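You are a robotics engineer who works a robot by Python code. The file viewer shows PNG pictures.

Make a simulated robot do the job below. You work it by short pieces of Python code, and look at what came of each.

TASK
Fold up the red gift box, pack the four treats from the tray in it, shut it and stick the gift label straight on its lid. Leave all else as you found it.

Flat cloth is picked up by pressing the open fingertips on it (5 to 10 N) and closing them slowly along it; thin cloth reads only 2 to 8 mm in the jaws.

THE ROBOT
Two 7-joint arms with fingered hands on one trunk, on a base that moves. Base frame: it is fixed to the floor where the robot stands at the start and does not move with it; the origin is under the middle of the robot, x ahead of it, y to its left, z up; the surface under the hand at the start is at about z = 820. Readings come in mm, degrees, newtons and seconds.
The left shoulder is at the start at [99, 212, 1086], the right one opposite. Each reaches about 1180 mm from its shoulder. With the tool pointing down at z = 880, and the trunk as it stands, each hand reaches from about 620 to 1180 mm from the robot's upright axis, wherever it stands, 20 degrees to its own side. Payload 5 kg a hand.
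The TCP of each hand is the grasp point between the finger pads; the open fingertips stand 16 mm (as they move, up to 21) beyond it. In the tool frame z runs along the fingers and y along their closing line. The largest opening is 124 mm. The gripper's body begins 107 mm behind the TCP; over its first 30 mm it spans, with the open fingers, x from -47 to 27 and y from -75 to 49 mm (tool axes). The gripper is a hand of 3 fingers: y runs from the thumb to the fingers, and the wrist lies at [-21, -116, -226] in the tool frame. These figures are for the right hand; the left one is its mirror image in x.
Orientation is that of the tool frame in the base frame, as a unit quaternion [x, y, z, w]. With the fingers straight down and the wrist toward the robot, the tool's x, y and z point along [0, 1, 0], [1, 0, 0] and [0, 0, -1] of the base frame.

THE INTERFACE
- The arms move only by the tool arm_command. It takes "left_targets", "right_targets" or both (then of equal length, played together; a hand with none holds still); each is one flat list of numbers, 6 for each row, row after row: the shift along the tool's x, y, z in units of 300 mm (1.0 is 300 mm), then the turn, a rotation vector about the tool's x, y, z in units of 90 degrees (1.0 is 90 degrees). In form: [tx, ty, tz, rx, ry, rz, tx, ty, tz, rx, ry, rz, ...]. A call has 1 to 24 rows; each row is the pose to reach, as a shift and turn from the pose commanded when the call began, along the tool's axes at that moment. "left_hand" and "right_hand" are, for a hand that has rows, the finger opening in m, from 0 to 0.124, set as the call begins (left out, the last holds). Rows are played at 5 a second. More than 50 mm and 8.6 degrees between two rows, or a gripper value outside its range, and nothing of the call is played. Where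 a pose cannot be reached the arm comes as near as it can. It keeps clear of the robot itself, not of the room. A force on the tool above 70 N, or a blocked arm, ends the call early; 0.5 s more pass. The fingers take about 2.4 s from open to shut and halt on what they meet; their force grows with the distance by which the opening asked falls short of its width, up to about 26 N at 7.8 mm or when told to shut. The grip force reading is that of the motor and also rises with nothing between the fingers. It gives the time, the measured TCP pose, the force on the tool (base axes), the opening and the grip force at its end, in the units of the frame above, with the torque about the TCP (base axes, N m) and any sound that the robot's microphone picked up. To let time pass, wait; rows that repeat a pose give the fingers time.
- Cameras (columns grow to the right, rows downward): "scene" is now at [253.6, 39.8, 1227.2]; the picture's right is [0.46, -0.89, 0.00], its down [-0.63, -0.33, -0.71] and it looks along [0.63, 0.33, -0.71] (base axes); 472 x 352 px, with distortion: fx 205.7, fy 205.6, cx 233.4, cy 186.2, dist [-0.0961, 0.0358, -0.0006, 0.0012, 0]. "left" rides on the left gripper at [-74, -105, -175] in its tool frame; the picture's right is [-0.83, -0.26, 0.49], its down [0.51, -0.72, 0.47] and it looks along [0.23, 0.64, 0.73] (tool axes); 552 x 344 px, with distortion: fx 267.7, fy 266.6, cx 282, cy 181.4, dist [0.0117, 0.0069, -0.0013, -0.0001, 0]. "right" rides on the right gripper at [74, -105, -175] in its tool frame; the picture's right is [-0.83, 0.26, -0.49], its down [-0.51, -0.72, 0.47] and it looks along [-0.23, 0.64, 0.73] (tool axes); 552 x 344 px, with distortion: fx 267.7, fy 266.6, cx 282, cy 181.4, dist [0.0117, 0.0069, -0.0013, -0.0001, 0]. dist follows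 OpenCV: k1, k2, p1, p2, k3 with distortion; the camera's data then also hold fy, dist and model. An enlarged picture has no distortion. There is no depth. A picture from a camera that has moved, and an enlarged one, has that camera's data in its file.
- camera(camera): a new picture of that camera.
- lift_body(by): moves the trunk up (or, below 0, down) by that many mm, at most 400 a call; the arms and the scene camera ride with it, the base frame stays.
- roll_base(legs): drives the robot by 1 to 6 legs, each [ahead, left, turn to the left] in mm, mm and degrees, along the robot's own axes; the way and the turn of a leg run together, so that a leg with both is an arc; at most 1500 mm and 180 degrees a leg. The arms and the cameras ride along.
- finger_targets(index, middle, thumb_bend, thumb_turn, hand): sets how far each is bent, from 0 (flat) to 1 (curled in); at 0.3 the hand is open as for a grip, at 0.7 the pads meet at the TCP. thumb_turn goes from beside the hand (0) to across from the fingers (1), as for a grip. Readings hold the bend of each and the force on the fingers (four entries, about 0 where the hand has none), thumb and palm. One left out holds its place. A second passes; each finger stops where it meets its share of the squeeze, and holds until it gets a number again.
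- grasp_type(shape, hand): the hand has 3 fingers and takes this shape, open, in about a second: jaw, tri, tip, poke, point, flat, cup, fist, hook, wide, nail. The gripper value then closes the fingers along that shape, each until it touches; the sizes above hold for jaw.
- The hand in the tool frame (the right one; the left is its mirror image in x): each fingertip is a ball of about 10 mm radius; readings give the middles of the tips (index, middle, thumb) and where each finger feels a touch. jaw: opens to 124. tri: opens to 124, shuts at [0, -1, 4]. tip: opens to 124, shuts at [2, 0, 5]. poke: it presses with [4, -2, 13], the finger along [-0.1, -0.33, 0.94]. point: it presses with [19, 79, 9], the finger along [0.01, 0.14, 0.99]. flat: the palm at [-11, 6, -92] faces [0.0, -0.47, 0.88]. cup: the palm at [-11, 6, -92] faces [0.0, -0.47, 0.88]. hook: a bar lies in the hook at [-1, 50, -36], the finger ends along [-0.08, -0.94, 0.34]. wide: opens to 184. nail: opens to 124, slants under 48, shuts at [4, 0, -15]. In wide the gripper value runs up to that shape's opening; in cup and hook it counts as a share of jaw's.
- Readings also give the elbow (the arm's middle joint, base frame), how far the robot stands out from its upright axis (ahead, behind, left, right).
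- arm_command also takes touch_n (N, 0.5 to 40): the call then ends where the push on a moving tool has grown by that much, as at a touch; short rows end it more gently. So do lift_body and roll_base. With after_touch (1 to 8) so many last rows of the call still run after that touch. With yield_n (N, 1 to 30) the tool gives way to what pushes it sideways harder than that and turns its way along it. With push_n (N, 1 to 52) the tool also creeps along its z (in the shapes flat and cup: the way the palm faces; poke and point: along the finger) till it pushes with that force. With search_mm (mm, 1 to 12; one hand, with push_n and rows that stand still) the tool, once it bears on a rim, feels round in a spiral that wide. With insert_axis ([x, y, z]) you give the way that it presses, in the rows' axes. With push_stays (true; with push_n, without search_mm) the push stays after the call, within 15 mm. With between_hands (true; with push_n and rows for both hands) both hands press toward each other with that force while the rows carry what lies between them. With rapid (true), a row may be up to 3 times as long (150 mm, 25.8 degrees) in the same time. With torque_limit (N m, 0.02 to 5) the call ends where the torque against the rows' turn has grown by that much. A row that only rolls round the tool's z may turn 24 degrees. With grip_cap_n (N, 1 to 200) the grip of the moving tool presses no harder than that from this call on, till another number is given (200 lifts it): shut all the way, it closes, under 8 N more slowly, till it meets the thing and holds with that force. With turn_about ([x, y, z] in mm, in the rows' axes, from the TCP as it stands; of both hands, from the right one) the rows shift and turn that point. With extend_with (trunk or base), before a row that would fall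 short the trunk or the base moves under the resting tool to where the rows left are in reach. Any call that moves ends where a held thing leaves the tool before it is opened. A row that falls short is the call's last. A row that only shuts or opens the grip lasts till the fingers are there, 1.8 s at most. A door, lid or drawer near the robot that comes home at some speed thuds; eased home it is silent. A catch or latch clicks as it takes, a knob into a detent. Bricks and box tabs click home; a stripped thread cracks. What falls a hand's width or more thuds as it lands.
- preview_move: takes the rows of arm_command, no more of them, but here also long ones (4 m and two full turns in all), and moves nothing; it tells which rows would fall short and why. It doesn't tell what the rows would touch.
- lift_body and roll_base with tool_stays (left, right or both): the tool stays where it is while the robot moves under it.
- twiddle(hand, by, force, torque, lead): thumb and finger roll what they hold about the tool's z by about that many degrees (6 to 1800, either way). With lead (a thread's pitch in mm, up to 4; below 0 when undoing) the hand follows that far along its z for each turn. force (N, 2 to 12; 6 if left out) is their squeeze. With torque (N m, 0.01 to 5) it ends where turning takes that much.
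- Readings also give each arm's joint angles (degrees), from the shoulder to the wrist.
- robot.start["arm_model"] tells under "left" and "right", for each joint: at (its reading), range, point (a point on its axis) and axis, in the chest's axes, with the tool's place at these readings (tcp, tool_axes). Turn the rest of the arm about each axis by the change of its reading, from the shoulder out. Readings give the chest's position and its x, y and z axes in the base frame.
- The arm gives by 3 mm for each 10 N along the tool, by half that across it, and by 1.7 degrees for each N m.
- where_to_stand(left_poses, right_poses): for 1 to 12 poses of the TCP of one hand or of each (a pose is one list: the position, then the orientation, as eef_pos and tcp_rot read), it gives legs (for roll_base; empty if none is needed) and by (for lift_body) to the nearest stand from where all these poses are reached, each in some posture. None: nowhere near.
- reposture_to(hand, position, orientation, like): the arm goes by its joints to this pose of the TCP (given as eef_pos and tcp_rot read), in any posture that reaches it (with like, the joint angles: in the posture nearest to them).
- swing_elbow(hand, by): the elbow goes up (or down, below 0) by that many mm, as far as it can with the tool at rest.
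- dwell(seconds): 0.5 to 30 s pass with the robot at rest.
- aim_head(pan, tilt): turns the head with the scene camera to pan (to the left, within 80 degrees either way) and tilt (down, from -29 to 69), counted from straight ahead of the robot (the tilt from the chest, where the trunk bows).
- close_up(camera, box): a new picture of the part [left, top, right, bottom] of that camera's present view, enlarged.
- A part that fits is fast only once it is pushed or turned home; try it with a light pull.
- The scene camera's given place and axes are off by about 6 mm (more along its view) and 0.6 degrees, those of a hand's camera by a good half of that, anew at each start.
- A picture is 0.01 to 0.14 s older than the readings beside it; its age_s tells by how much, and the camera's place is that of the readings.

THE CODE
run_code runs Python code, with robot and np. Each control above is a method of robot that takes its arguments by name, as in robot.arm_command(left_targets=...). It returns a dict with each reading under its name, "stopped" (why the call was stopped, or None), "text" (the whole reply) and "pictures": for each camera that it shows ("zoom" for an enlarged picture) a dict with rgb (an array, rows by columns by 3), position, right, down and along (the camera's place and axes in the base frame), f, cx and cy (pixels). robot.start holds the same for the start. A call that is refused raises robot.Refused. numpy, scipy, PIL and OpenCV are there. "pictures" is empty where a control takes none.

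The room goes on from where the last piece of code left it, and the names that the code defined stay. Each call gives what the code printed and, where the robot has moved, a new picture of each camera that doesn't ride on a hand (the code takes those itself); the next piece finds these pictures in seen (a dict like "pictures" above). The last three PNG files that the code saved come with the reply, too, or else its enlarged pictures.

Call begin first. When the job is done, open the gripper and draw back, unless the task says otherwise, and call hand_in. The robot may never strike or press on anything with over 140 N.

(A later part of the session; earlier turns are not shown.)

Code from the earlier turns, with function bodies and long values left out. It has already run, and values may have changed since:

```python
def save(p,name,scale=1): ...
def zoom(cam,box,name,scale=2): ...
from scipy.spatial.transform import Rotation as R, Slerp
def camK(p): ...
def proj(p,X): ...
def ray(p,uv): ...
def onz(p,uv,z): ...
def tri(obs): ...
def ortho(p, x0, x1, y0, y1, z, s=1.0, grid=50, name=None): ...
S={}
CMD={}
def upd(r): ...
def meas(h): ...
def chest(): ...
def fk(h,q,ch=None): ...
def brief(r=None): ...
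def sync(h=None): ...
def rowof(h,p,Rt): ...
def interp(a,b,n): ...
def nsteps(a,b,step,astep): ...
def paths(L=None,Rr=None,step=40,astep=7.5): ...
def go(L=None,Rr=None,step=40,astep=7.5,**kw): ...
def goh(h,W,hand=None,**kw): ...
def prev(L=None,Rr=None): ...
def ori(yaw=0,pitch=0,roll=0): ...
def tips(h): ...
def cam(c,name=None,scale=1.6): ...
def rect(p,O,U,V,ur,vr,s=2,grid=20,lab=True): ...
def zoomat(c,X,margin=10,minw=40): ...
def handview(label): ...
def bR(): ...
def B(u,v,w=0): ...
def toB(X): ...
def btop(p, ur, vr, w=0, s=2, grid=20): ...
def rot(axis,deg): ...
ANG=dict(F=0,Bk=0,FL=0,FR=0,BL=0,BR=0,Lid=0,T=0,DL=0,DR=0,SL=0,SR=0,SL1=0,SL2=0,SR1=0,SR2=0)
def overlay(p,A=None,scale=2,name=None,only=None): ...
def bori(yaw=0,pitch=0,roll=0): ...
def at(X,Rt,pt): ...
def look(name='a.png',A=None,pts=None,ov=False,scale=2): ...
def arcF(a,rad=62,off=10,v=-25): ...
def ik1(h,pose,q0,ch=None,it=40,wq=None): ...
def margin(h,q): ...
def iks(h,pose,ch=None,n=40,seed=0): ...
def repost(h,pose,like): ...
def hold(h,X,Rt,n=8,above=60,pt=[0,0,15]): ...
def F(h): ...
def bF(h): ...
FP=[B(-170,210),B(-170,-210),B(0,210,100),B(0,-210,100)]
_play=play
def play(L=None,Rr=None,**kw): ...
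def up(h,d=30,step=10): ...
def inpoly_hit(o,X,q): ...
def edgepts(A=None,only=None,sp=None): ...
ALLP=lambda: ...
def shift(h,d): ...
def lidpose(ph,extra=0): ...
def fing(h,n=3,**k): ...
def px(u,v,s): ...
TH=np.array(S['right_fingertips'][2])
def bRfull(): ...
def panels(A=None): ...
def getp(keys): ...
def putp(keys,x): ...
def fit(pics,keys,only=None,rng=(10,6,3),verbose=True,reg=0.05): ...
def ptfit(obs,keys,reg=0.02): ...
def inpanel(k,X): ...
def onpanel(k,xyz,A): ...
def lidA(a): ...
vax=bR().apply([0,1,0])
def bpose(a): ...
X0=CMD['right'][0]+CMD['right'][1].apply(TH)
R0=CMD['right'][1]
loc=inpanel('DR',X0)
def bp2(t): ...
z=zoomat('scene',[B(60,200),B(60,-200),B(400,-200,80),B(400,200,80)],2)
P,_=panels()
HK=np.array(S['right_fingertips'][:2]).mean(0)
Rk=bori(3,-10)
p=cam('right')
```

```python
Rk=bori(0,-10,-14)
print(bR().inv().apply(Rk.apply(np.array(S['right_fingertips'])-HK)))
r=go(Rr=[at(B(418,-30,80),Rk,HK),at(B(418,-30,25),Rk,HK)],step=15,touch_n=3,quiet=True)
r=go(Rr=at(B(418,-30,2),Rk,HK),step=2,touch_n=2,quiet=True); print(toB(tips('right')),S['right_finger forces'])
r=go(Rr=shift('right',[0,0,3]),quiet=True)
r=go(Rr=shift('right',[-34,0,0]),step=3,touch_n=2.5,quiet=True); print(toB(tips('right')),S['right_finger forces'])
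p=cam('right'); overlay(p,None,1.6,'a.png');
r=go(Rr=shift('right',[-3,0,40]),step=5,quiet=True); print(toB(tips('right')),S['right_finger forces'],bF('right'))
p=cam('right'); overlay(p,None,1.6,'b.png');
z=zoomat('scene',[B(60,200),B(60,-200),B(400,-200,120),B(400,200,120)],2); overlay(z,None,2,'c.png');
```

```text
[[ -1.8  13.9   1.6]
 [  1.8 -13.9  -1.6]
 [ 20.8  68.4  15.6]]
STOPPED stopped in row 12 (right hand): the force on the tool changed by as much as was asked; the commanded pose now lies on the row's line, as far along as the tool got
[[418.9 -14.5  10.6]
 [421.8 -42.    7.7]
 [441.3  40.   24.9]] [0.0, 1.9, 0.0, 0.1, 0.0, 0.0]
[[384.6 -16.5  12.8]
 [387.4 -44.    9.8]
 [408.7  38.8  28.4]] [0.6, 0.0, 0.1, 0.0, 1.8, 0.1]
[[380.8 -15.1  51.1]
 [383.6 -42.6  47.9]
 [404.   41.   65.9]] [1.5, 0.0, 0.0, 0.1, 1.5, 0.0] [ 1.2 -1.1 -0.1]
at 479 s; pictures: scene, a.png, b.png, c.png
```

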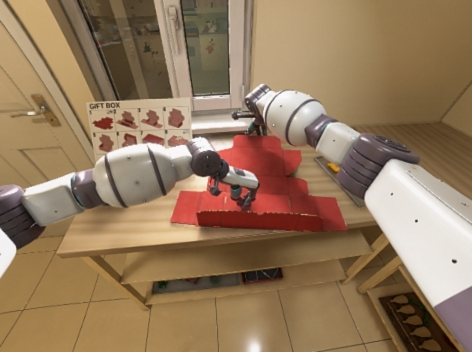

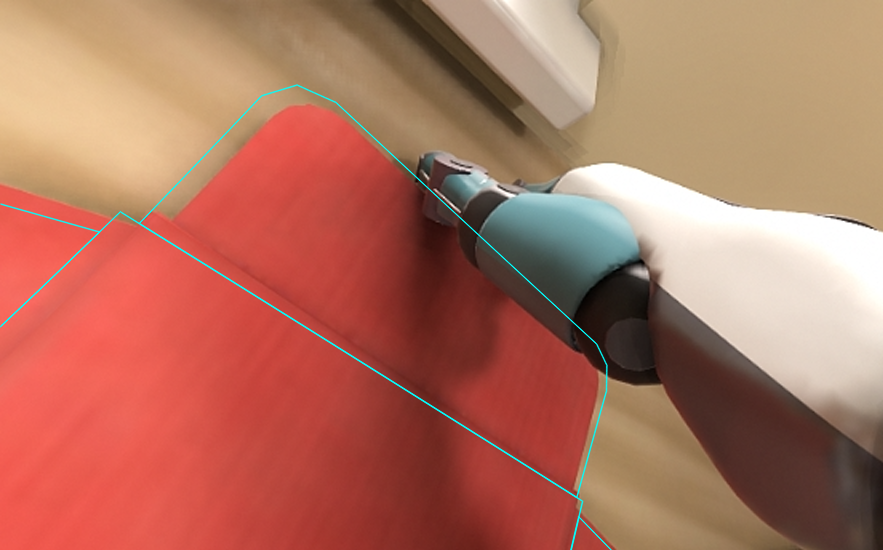

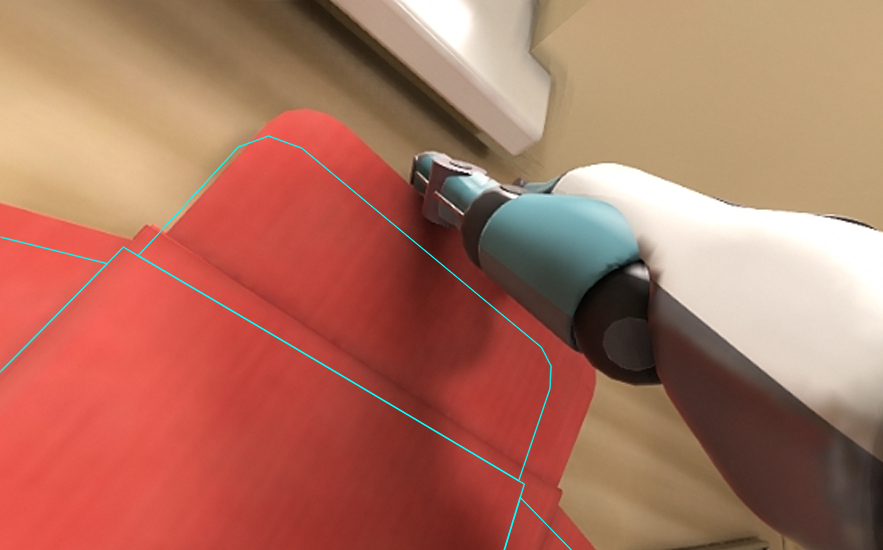

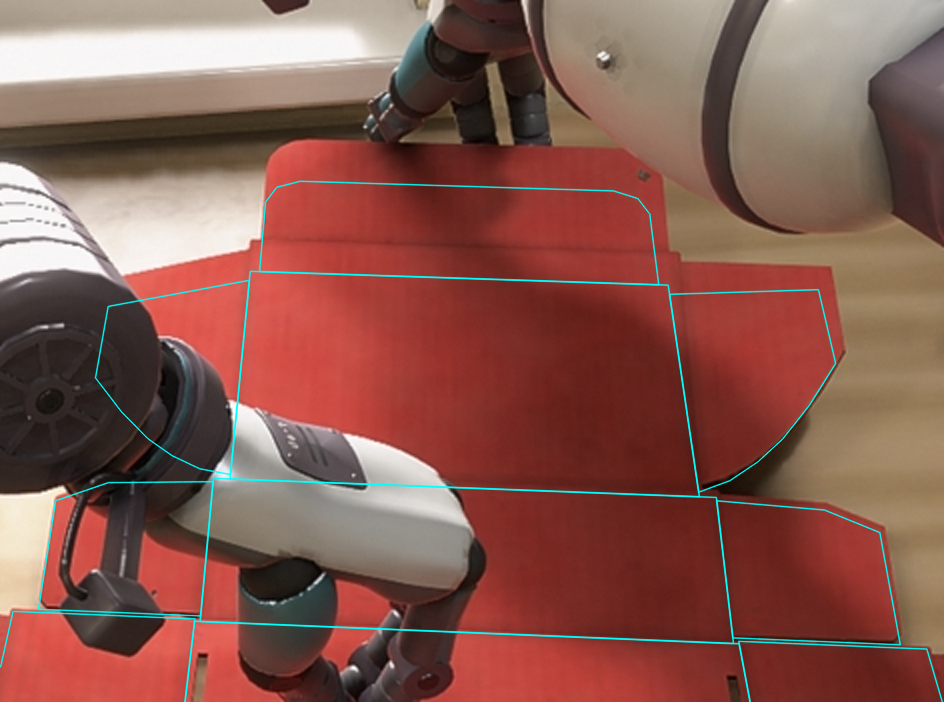

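```python
ANG.update(Bk=14,Lid=-2,T=3); fit([z],['Bk','Lid'],rng=(8,4))
X0=CMD['right'][0]+CMD['right'][1].apply(HK); loc=inpanel('T',X0); print(loc)
a0,l0=ANG['Bk'],ANG['Lid']
def lidB(a):
    e=min(max(a-a0,0)/(45-a0),1); return dict(Bk=a,Lid=l0+(22-l0)*e,T=3+5*e)
def hp(a):
    A=lidB(a); psi=A['Bk']+A['Lid']+A['T']; f=min(1,(a-a0)/8)
    return at(onpanel('T',loc+[-2*min(1,(a-a0)/30),0,0],A),bori(0,-10+0.5*min(psi-15,80),-14+12*f),HK)
prev(Rr=[hp(a) for a in(20,30,45,60,70)])
for a in(19,24,30,37,45):
    r=_play(None,interp(CMD['right'],hp(a),5),quiet=True)
    print(a,toB(tips('right')[1]),bF('right'),S['right_finger forces'],bF('left'))
    if sum(S['right_finger forces'][:2])<0.3 or r['stopped']: break
ANG.update(lidB(a))
p=cam('right'); z=zoomat('scene',ALLP()+[B(300,0,300)],2)
overlay(z,None,2,'c.png'); overlay(p,None,1.6,'b.png');
```

```text
{'Bk': 15.1, 'Lid': -5.0} n 302 med 0.5
[ 71.1 -28.9 -15.7]
every row is in reach
19 [375.8 -43.9  83. ] [ 0.7 -0.9 -0.1] [0.4, 0.0, 0.0, 0.0, 0.0, 0.0] [ 0.6  1.2 22.7]
24 [359.8 -41.9 124.8] [ 0.9  0.5 -1. ] [0.5, 0.0, 0.1, 0.1, 0.0, 0.1] [ 0.4  1.2 20.5]
30 [334.7 -42.  170.6] [ 0.9  0.7 -1.4] [0.8, 0.1, 0.0, 0.0, 0.0, 0.1] [ 0.5  1.4 21.9]
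37 [292.  -41.5 218.9] [ 0.8  0.3 -0.4] [0.9, 0.0, 0.0, 0.0, 0.0, 0.0] [ 0.2  0.8 21.9]
45 [232.8 -42.4 261.5] [ 1.1 -0.  -0.3] [1.0, 0.0, 0.0, 0.0, 0.0, 0.0] [-0.2  0.7 21.9]
at 486 s; pictures: scene, c.png, b.png
```

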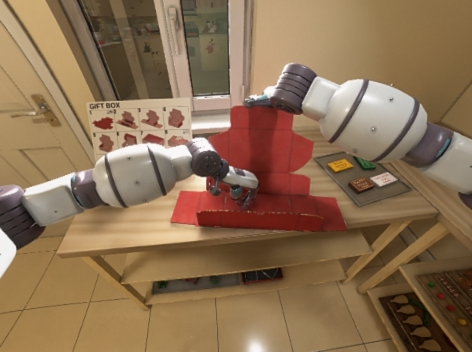

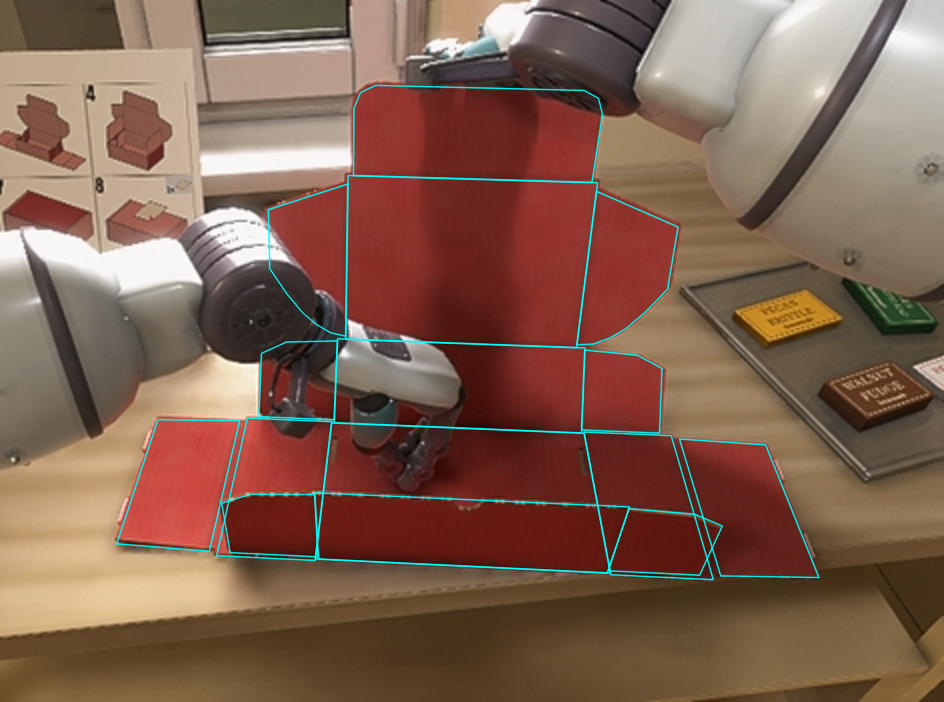

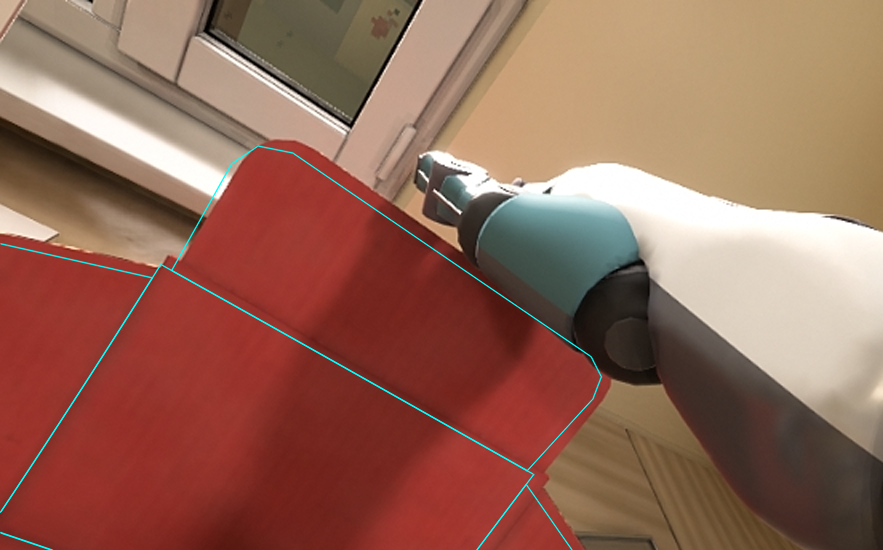

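```python
def hp2(a,deep=10):
    A=lidB(a); psi=A['Bk']+A['Lid']+A['T']
    return at(onpanel('T',loc+[-2-deep,0,2],A),bori(0,-10+0.5*min(psi-15,70),-2),HK)
for a,d in((52,5),(60,10),(70,12)):
    r=_play(None,interp(CMD['right'],hp2(a,d),6),quiet=True)
    print(a,toB(tips('right')[1]),bF('right'),S['right_finger forces'],bF('left'))
    if sum(S['right_finger forces'][:2])<0.3 or r['stopped']: break
ANG.update(lidB(a))
z=zoomat('scene',ALLP()+[B(100,0,330)],2); overlay(z,None,2,'a.png')
# ease back
W=[hp2(a,12) for a in(62,54,46)]+[hp(a) for a in(40,35,30)]
r=go(Rr=W,step=15,quiet=True); print(S['right_finger forces'],toB(tips('right')[1]))
ANG.update(Bk=30,Lid=-4,T=3)
z=zoomat('scene',ALLP()+[B(300,0,300)],2); overlay(z,None,2,'b.png');
```

```text
52 [197.4 -42.9 273.3] [ 1.4 -0.8  0.5] [1.0, 0.1, 0.0, 0.0, 0.0, 0.0] [ 0.8  0.5 21.9]
60 [157.6 -41.  282.3] [ 1.1 -0.2  0.2] [1.1, 0.0, 0.0, 0.0, 0.0, 0.0] [ 0.6  0.8 21.1]
70 [108.3 -43.  288.7] [ 0.6  0.3 -0.4] [0.8, 0.0, 0.1, 0.1, 0.0, 0.1] [ 1.3  1.7 21.5]
[0.0, 0.1, 0.0, 0.0, 0.0, 0.1] [334.2 -44.1 170.9]
at 496 s; pictures: scene, a.png, b.png
```

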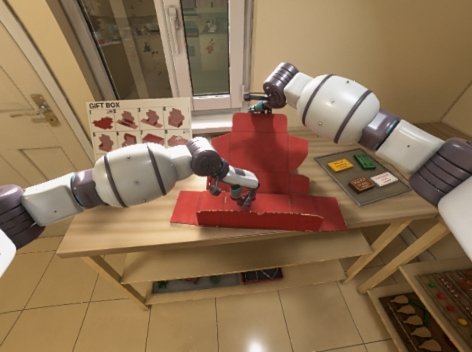

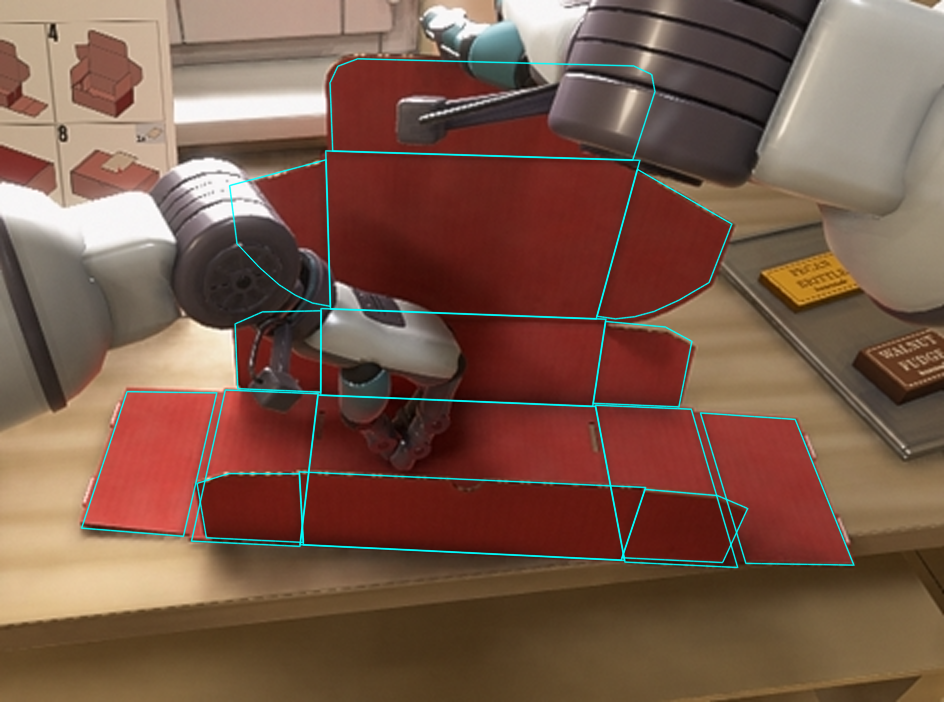

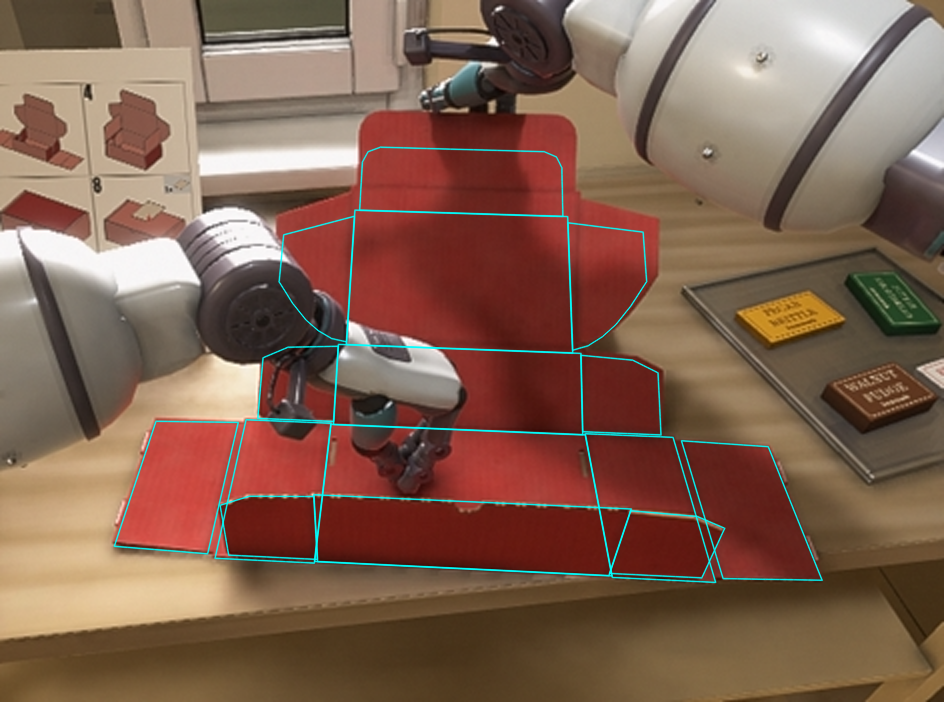

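```python
ANG.update(Bk=40,Lid=-3,T=3); fit([z],['Bk','Lid','T','F'],rng=(8,4))
up('left',110,12)
print(S['right_finger forces'])
go(L=at(B(-10,258,120),bori(-15),[0,0,15]),quiet=True)
r=upd(robot.roll_base(legs=[[-70,0,0]],tool_stays='both')); sync(); brief(r)
z=zoomat('scene',ALLP()+[B(300,0,300)],2); fit([z],['x','y','yaw','Bk','Lid','T','F'],rng=(8,4)); overlay(z,None,2,'a.png');
```

```text
{'Bk': 44.8, 'Lid': -4.8, 'T': -0.6, 'F': 92.9} n 701 med 0.5
!! off target left 13.14153720079963 0.4279880362324873
[0.0, 0.0, 0.0, 0.0, 0.0, 0.1]
l p=[583.2 272.2 957.7] F=[ 0.  -0.3  0.7] w=0.0 ff=[0.1, 0.1, 0.0, 0.0, 0.0, 0.0] q=[98, 54, -73, 113, 56, -67, 42]
r p=[894.7  -7.9 976.4] F=[-1.7 -0.7 -0.3] w=40.2 ff=[0.0, 0.1, 0.0, 0.1, 0.1, 0.0] q=[105, 23, -71, 62, 44, -66, 42]
{'x': 602.0, 'y': 13.6, 'yaw': 1.8, 'Bk': 44.8, 'Lid': -4.8, 'T': -0.8, 'F': 92.5} n 727 med 0.45
at 503 s; pictures: scene, a.png
```

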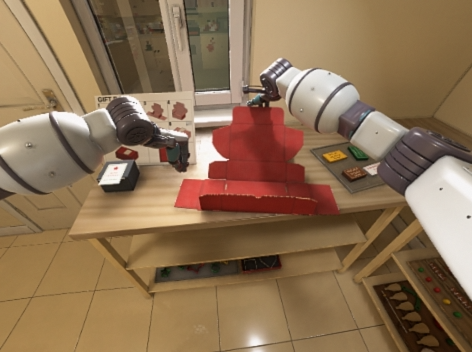

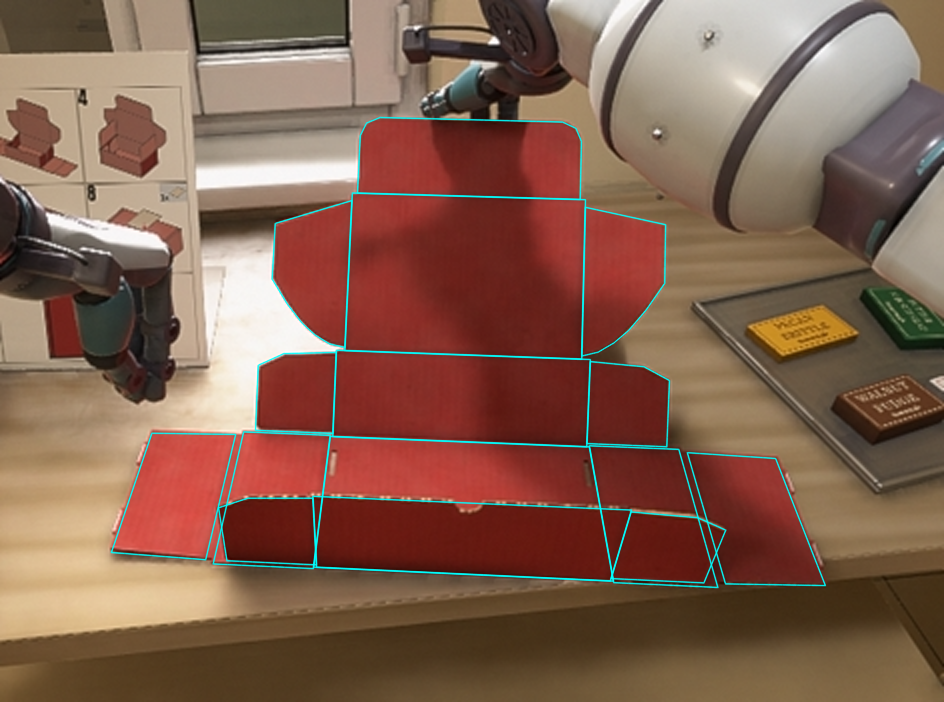

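```python
hold('left',B(5,255),bori(-15),n=20,above=40)
def lidC(a):
    e=min(max(a-45,0)/33,1); return dict(Bk=a,Lid=-5+19*e+3*max(0,a-80)/45,T=-1+6*e)
def hp3(a,deep=14):
    A=lidC(a); psi=A['Bk']+A['Lid']+A['T']
    pit=-10+0.5*min(psi-15,70)-max(0,psi-110)*0.45
    yaw=max(0,psi-95)*0.9
    return at(onpanel('T',[71-deep,-25,-14],A),bori(yaw,pit,-2),HK)
prev(Rr=[hp3(a,3) for a in(45,)]+[hp3(a) for a in(60,80,100,115,130)])
for a,d in((47,3),(54,7),(62,11),(72,14),(82,14),(92,14),(100,14)):
    r=_play(None,interp(CMD['right'],hp3(a,d),6),quiet=True)
    print(a,toB(tips('right')[1]),bF('right'),S['right_finger forces'],bF('left'))
    if r['stopped']: break
ANG.update(lidC(a))
z=zoomat('scene',ALLP()+[B(0,0,330)],2); overlay(z,None,2,'a.png')
p=cam('left'); overlay(p,None,1.6,'b.png');
```

```text
l p=[601.6 269.  837.3] F=[-1.7  1.9 20. ] w=0.0 ff=[0.0, 0.1, 0.1, 0.1, 0.0, 0.1] q=[90, 51, -75, 106, 47, -58, 42]
r p=[893.8  -6.9 976.5] F=[-0.4  0.8  0.6] w=40.2 ff=[0.0, 0.0, 0.0, 0.1, 0.0, 0.0] q=[105, 23, -71, 62, 44, -66, 42]
  > left joints allow a turn about the tool's z of: [200.0, -130.0]
every row is in reach
47 [308.3 -38.1 199.7] [ 0.2 -0.2  0.7] [0.1, 0.0, 0.0, 0.0, 0.0, 0.1] [-1.4  1.6 19. ]
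54 [267.4 -37.6 233.7] [ 0.7  0.6 -0.6] [0.3, 0.0, 0.0, 0.0, 0.0, 0.0] [-1.3  2.2 19.2]
62 [214.9 -37.6 263.5] [ 0.3 -1.6 -0.4] [0.5, 0.0, 0.0, 0.0, 0.0, 0.0] [-0.5  1.7 20.2]
72 [144.  -38.3 287.3] [ 0.5 -0.6 -0.3] [0.5, 0.0, 0.0, 0.0, 0.0, 0.0] [ 0.2  1.3 20.4]
82 [ 80.  -37.4 291.1] [ 0.2 -0.7 -1.1] [0.5, 0.0, 0.0, 0.1, 0.0, 0.0] [-1.5  1.6 19.2]
92 [ 28.9 -36.4 288.1] [ 0.8 -0.2  0. ] [0.6, 0.1, 0.0, 0.1, 0.0, 0.1] [ 0.2  1.9 19. ]
100 [-11.3 -35.5 276.3] [0.9 0.4 0.3] [0.7, 0.0, 0.0, 0.1, 0.1, 0.1] [ 0.3  1.8 19.1]
at 519 s; pictures: scene, a.png, b.png
```

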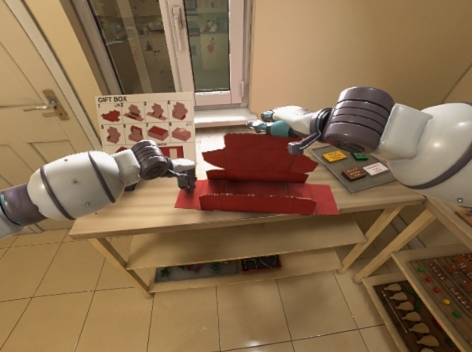

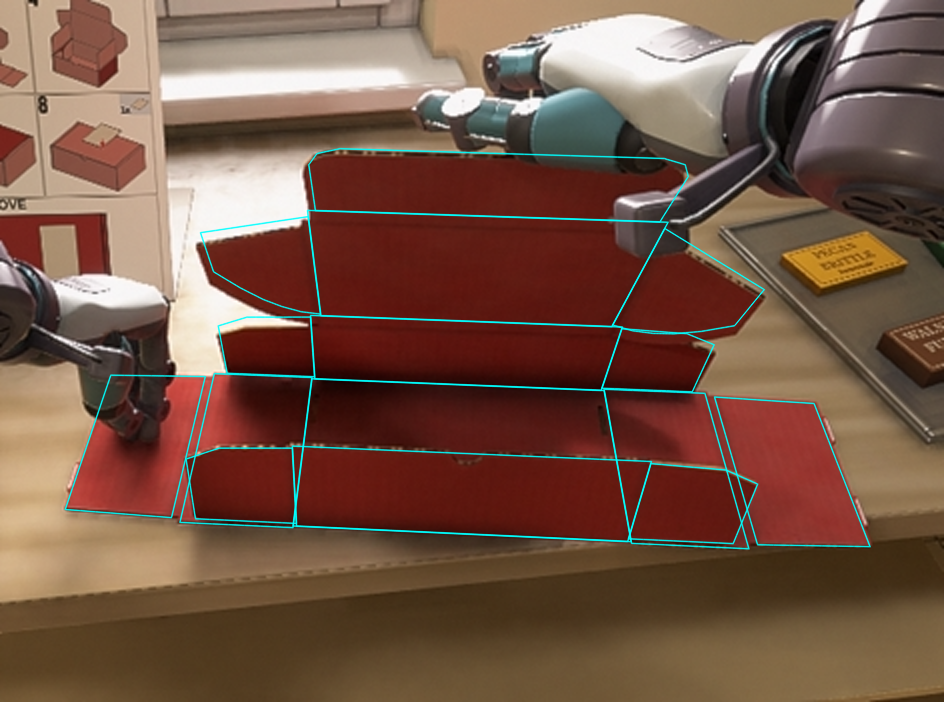

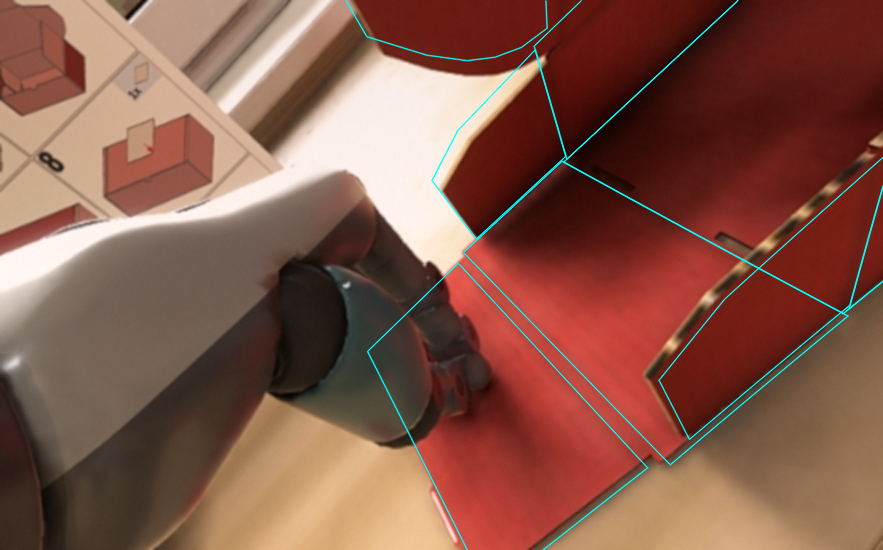

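```python
ANG.update(Bk=106,Lid=9); fit([z,p],['Bk','Lid','T','F'],rng=(8,5,3))
for a in(107,112,116):
    r=_play(None,interp(CMD['right'],hp3(a),6),quiet=True)
    print(a,toB(tips('right')[1]),bF('right'),S['right_finger forces'],bF('left'))
ANG['Bk']+=16
z=zoomat('scene',ALLP()+[B(0,0,330)],2); p=cam('left'); fit([z,p],['Bk','Lid','T'],rng=(8,5,3)); overlay(z,None,2,'a.png')
overlay(p,None,1.6,'b.png');
r=go(Rr=[hp3(a) for a in(108,100,92,84,76,68)],step=15,quiet=True); print(S['right_finger forces'])
upd(robot.dwell(seconds=2))
ANG.update(Bk=90,Lid=0,T=0)
z=zoomat('scene',ALLP()+[B(80,0,330)],2); p=cam('left'); fit([z,p],['Bk','Lid','T'],rng=(12,8,5,3)); overlay(z,None,2,'c.png');
```

```text
{'Bk': 107.8, 'Lid': 6.7, 'T': 3.5, 'F': 93.5} n 692 med 0.5
107 [-43.6 -33.  260.9] [0.  0.5 0.4] [0.5, 0.0, 0.0, 0.1, 0.1, 0.0] [ 0.6  1.5 19.9]
112 [-67.3 -33.4 248. ] [0.9 0.4 0.7] [0.7, 0.0, 0.0, 0.0, 0.0, 0.0] [ 0.5  1.6 18.9]
116 [-84.4 -33.4 234.9] [ 0.1 -0.6  0.1] [0.6, 0.0, 0.0, 0.1, 0.0, 0.0] [-0.4  1.6 20.3]
{'Bk': 125.5, 'Lid': 2.4, 'T': 12.7} n 658 med 0.5
[0.0, 0.0, 0.1, 0.1, 0.0, 0.0]
{'Bk': 92.6, 'Lid': -1.0, 'T': 4.7} n 827 med 0.5
at 531 s; pictures: scene, a.png, b.png, c.png
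```

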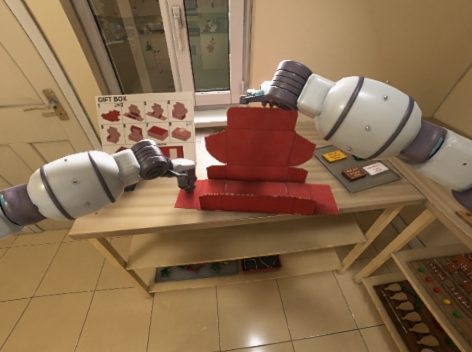

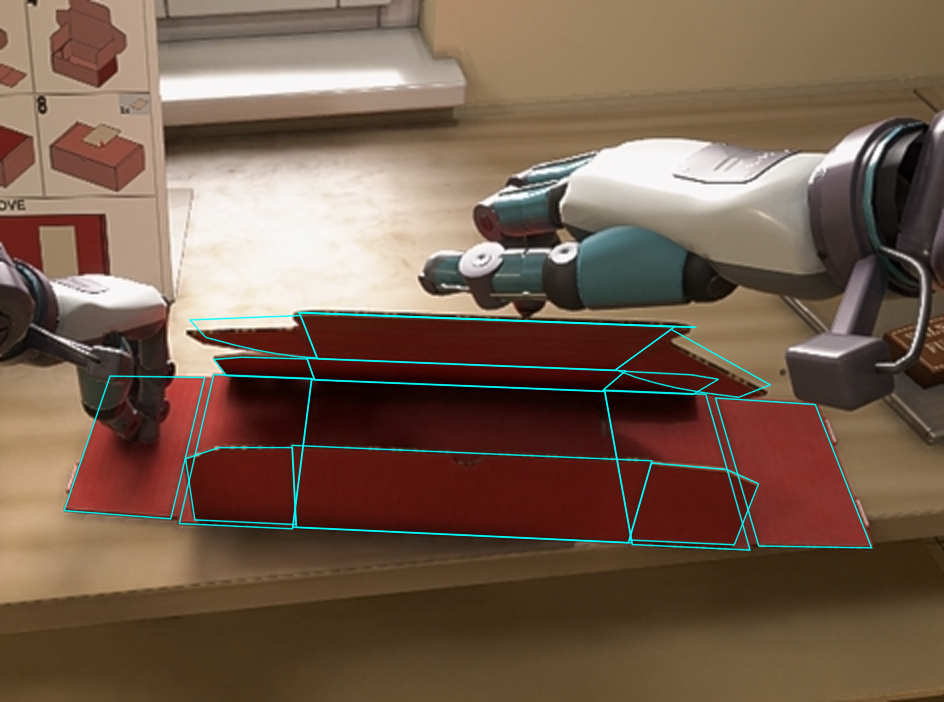

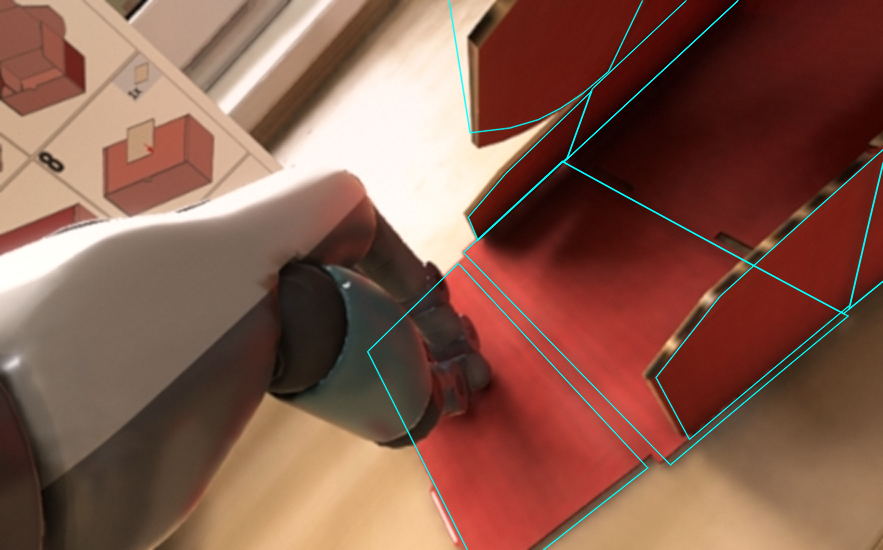

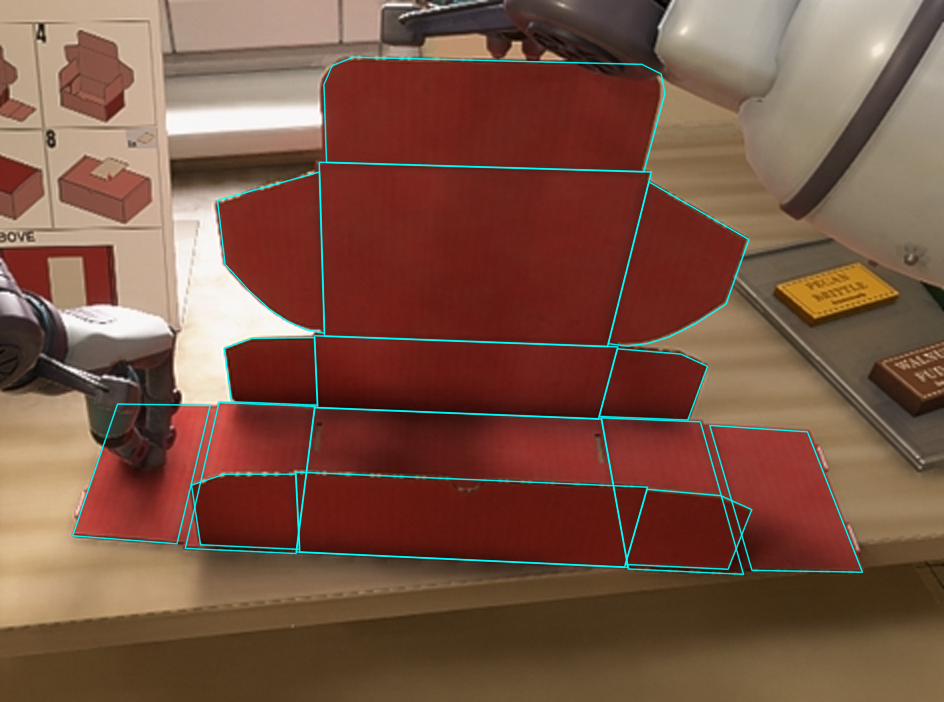

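```python
sync('right')
go(Rr=[(CMD['right'][0]+[0,0,45],CMD['right'][1]),at(B(0,-170,350),bori(20,15),HK),at(B(-40,-170,200),bori(10,5),HK)],step=25,quiet=True)
up('left',130,15)
Lh=bori(-80)
go(L=at(B(0,70,125),Lh,[0,0,15]),quiet=True)
hold('left',B(15,62),Lh,n=18,above=90)
Rk=bori(0,5)
def inF(a,rad=64,off=11,v=-65): return arcF(a,rad,-off,v)
go(Rr=[at(B(-45,-65,130),Rk,HK),at(B(-50,-65,64),Rk,HK)],step=15,touch_n=3,quiet=True)
r=go(Rr=[at(inF(a),Rk,HK) for a in(93,85,75,65,57)],step=6,quiet=True); print(bF('right'),S['right_finger forces'],toB(tips('right')))
ANG['F']=60; z=zoomat('scene',FP,2); fit([z],['F'],only=['F','FL','FR'],rng=(10,6,3)); overlay(z,None,2,'a.png')
r=go(Rr=[at(inF(a),Rk,HK) for a in(65,75,85,95,103)],step=8,quiet=True); upd(robot.dwell(seconds=1))
ANG['F']=86; z=zoomat('scene',ALLP()+[B(80,0,330)],2); fit([z],['x','y','yaw','F','Bk','Lid'],rng=(10,6,3)); overlay(z,None,2,'b.png');
```

```text
l p=[617.4  73.  837.5] F=[-1.5  0.3 18.4] w=0.0 ff=[0.0, 0.0, 0.0, 0.0, 0.0, 0.1] q=[93, 30, -75, 85, 90, -59, -37]
r p=[ 524.6 -163.1 1005.7] F=[ 0.7 -0.9 -0.8] w=40.0 ff=[0.0, 0.0, 0.0, 0.0, 0.0, 0.0] q=[95, 70, -67, 131, 51, -71, 56]
  > left joints allow a turn about the tool's z of: [140.0, -150.0]
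[ 2.4 -0.2  1.3] [1.7, 0.1, 0.0, 0.0, 0.0, 0.1] [[-104.6  -51.2   62. ]
 [ -99.2  -77.1   55.3]
 [ -90.5   -1.9   94.9]]
{'F': 56.5} n 110 med 1.0
{'x': 600.6, 'y': 14.4, 'yaw': 1.8, 'F': 73.8, 'Bk': 91.0, 'Lid': 0.9} n 497 med 0.42
at 559 s; pictures: scene, a.png, b.png
```

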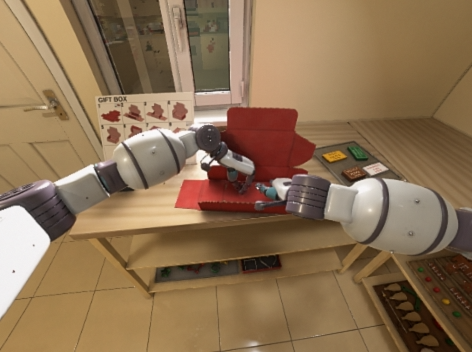

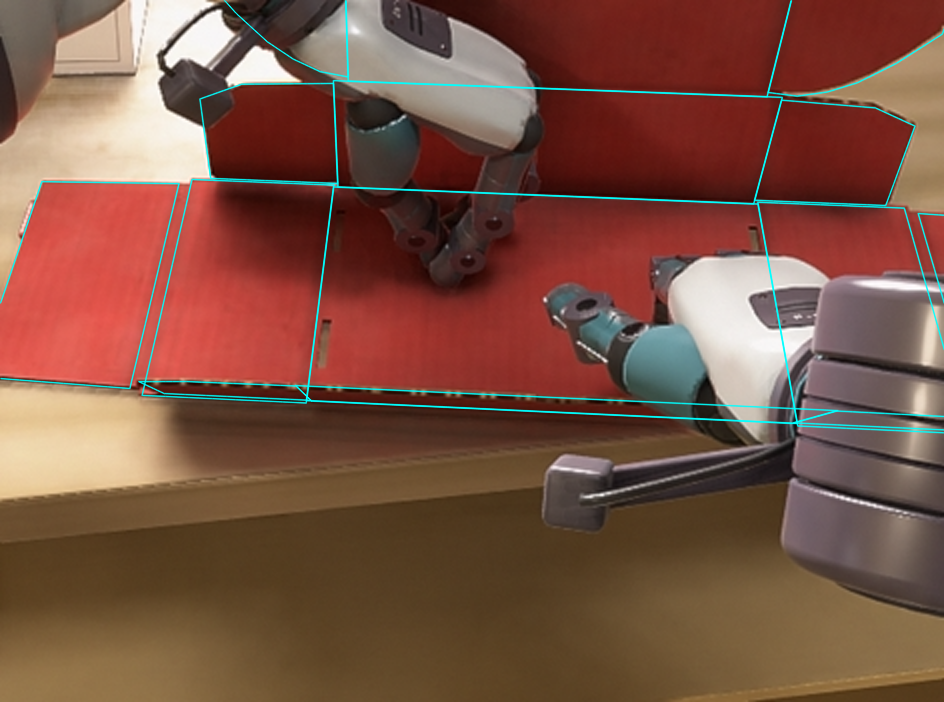

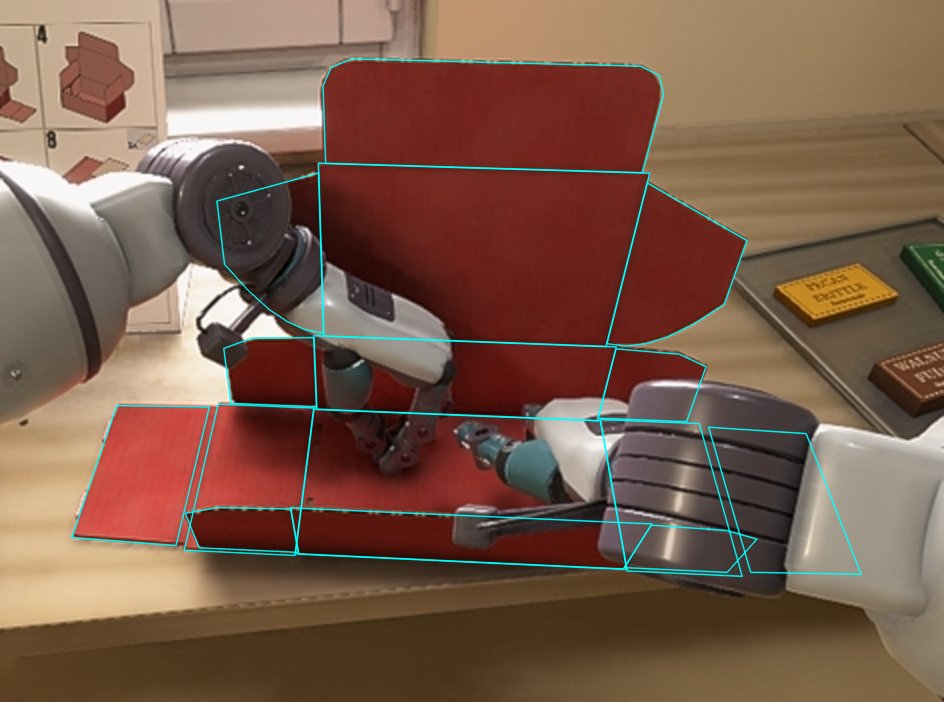

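```python
go(Rr=[at(B(-50,-65,135),Rk,HK),(B(-150,-170,150),bori(40,20))],step=20,quiet=True)
upd(robot.grasp_type(shape='point',hand='right')); upd(robot.dwell(seconds=1.5)); PT=np.array(S['right_fingertips'][0]); print(S['right_fingertips'])
Rp=bori(35,28)
go(Rr=[at(B(-135,-70,110),Rp,PT),at(arcF(62,62,11,-70),Rp,PT)],step=20,quiet=True)
def pushF(amax,v=-70):
    go(Rr=[at(arcF(a,62,11,v),Rp,PT) for a in np.linspace(72,amax,7)],step=8,quiet=True); print(bF('right'),S['right_finger forces'],toB(tips('right')[0]))
    ANG['F']=amax; p=cam('left'); fit([p],['F'],only=['F','FL','FR'],rng=(10,6,3)); overlay(p,None,1.6,'a.png',only=['F','FL','FR','base'])
    go(Rr=[at(arcF(a,62,11,v),Rp,PT) for a in np.linspace(amax,65,5)],step=10,quiet=True); upd(robot.dwell(seconds=1))
    ANG['F']=86; z=zoomat('scene',FP,2); p=cam('left'); fit([z,p],['F'],only=['F','FL','FR'],rng=(10,6,3)); overlay(z,None,2,'b.png'); overlay(p,None,1.6,'c.png',only=['F','FL','FR','base'])
pushF(116)
```

```text
[[19.1, 77.7, 0.1], [-14.4, -8.6, -69.7], [21.4, 38.0, -32.9]]
[-2.1 -0.5  0.8] [2.5, 0.1, 0.0, 0.1, 0.0, 0.0] [-63.7 -69.8  60.4]
{'F': 115.9} n 113 med 0.5
{'F': 87.4} n 226 med 0.59
at 573 s; pictures: scene, a.png, b.png, c.png
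```

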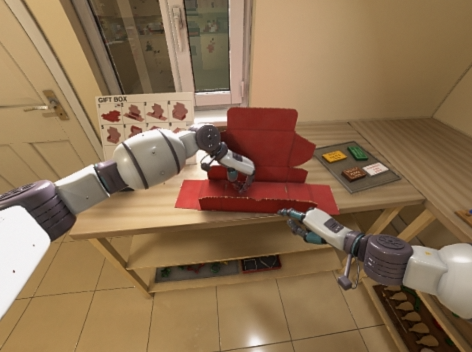

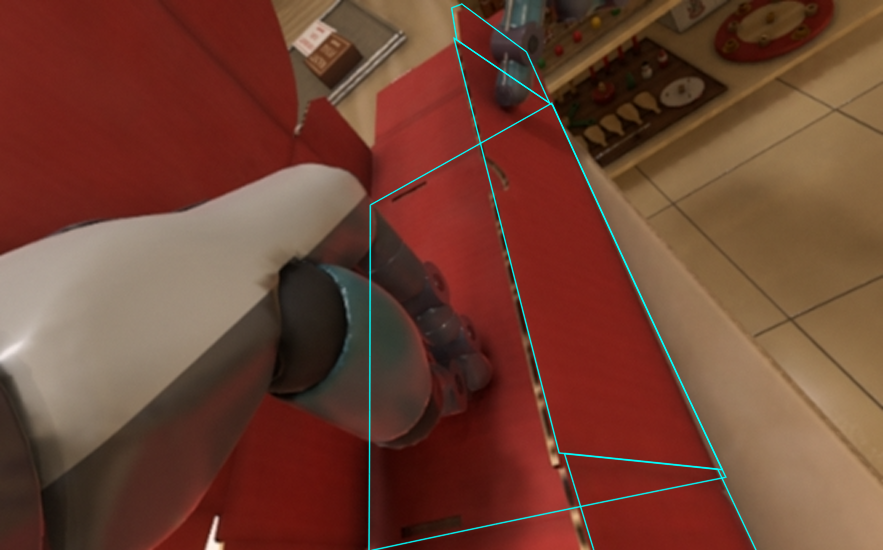

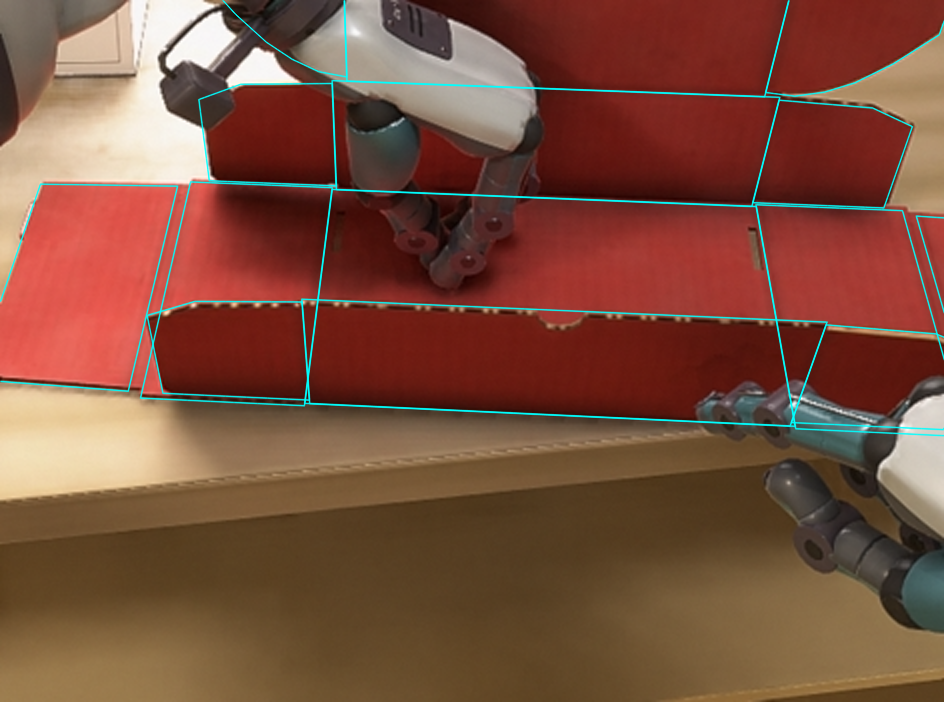

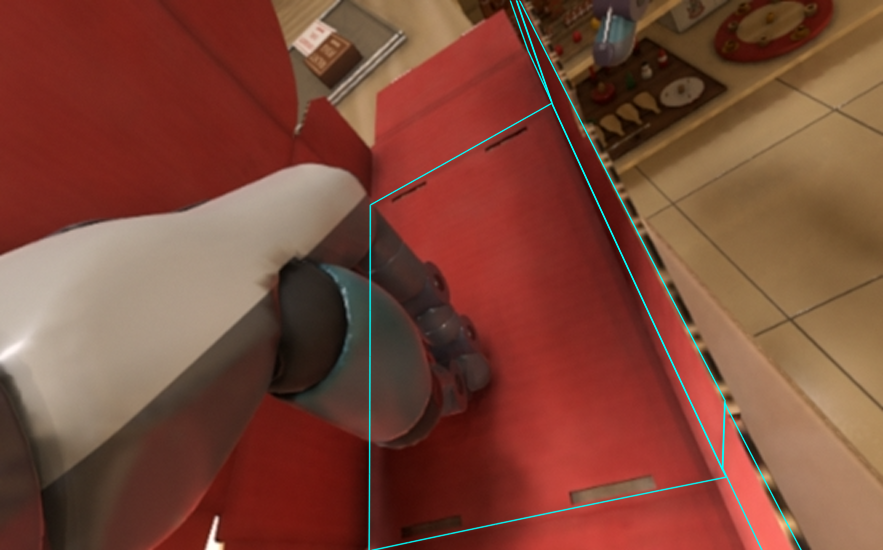

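```python
def earpt(k,e,rad=57,h=40,off=11):
    s=-1 if k[0]=='F' else 1; sv=1 if k[1]=='L' else -1
    return onpanel(k,[rad,-sv*s*h,-off],{k:e})
print(toB(earpt('FR',0)),toB(earpt('FR',90)),toB(earpt('BR',0)),toB(earpt('BR',130)))
Re=bori(75,28)
go(Rr=[at(B(-125,-176,48),Re,PT),at(earpt('FR',-10),Re,PT)],step=20,quiet=True)
r=go(Rr=[at(earpt('FR',e),Re,PT) for e in range(0,91,10)],step=6,quiet=True); print(bF('right'),S['right_finger forces'])
EP=[B(-110,-200),B(100,-200),B(-110,-40,100),B(100,-40,140)]
z=zoomat('scene',EP,2); overlay(z,{'FR':90},2,'a.png')
r=go(Rr=[at(earpt('FR',e),Re,PT) for e in (100,110,118,126)],step=6,quiet=True); print(bF('right'),S['right_finger forces'])
p=cam('left'); overlay(p,{'FR':126},1.6,'b.png',only=['F','FR','base'])
r=go(Rr=[at(earpt('FR',e),Re,PT) for e in (110,90,70,60)],step=10,quiet=True); upd(robot.dwell(seconds=1))
ANG['FR']=90
z=zoomat('scene',EP,2); p=cam('left'); fit([z,p],['F','FR'],only=['F','FR']); overlay(z,None,2,'c.png');
```

```text
[ -91.3 -176.5   39.5] [ -23.4 -130.5   42.5] [  88.8 -176.5   40.2] [ 27.1 -91.3  39.1]
[-0.3 -1.2  0.4] [1.0, 0.1, 0.0, 0.1, 0.0, 0.0]
[ 0.3 -0.6  0.8] [1.2, 0.0, 0.0, 0.0, 0.0, 0.1]
{'F': 84.6, 'FR': 84.4} n 205 med 0.51
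at 586 s; pictures: scene, a.png, b.png, c.png
```

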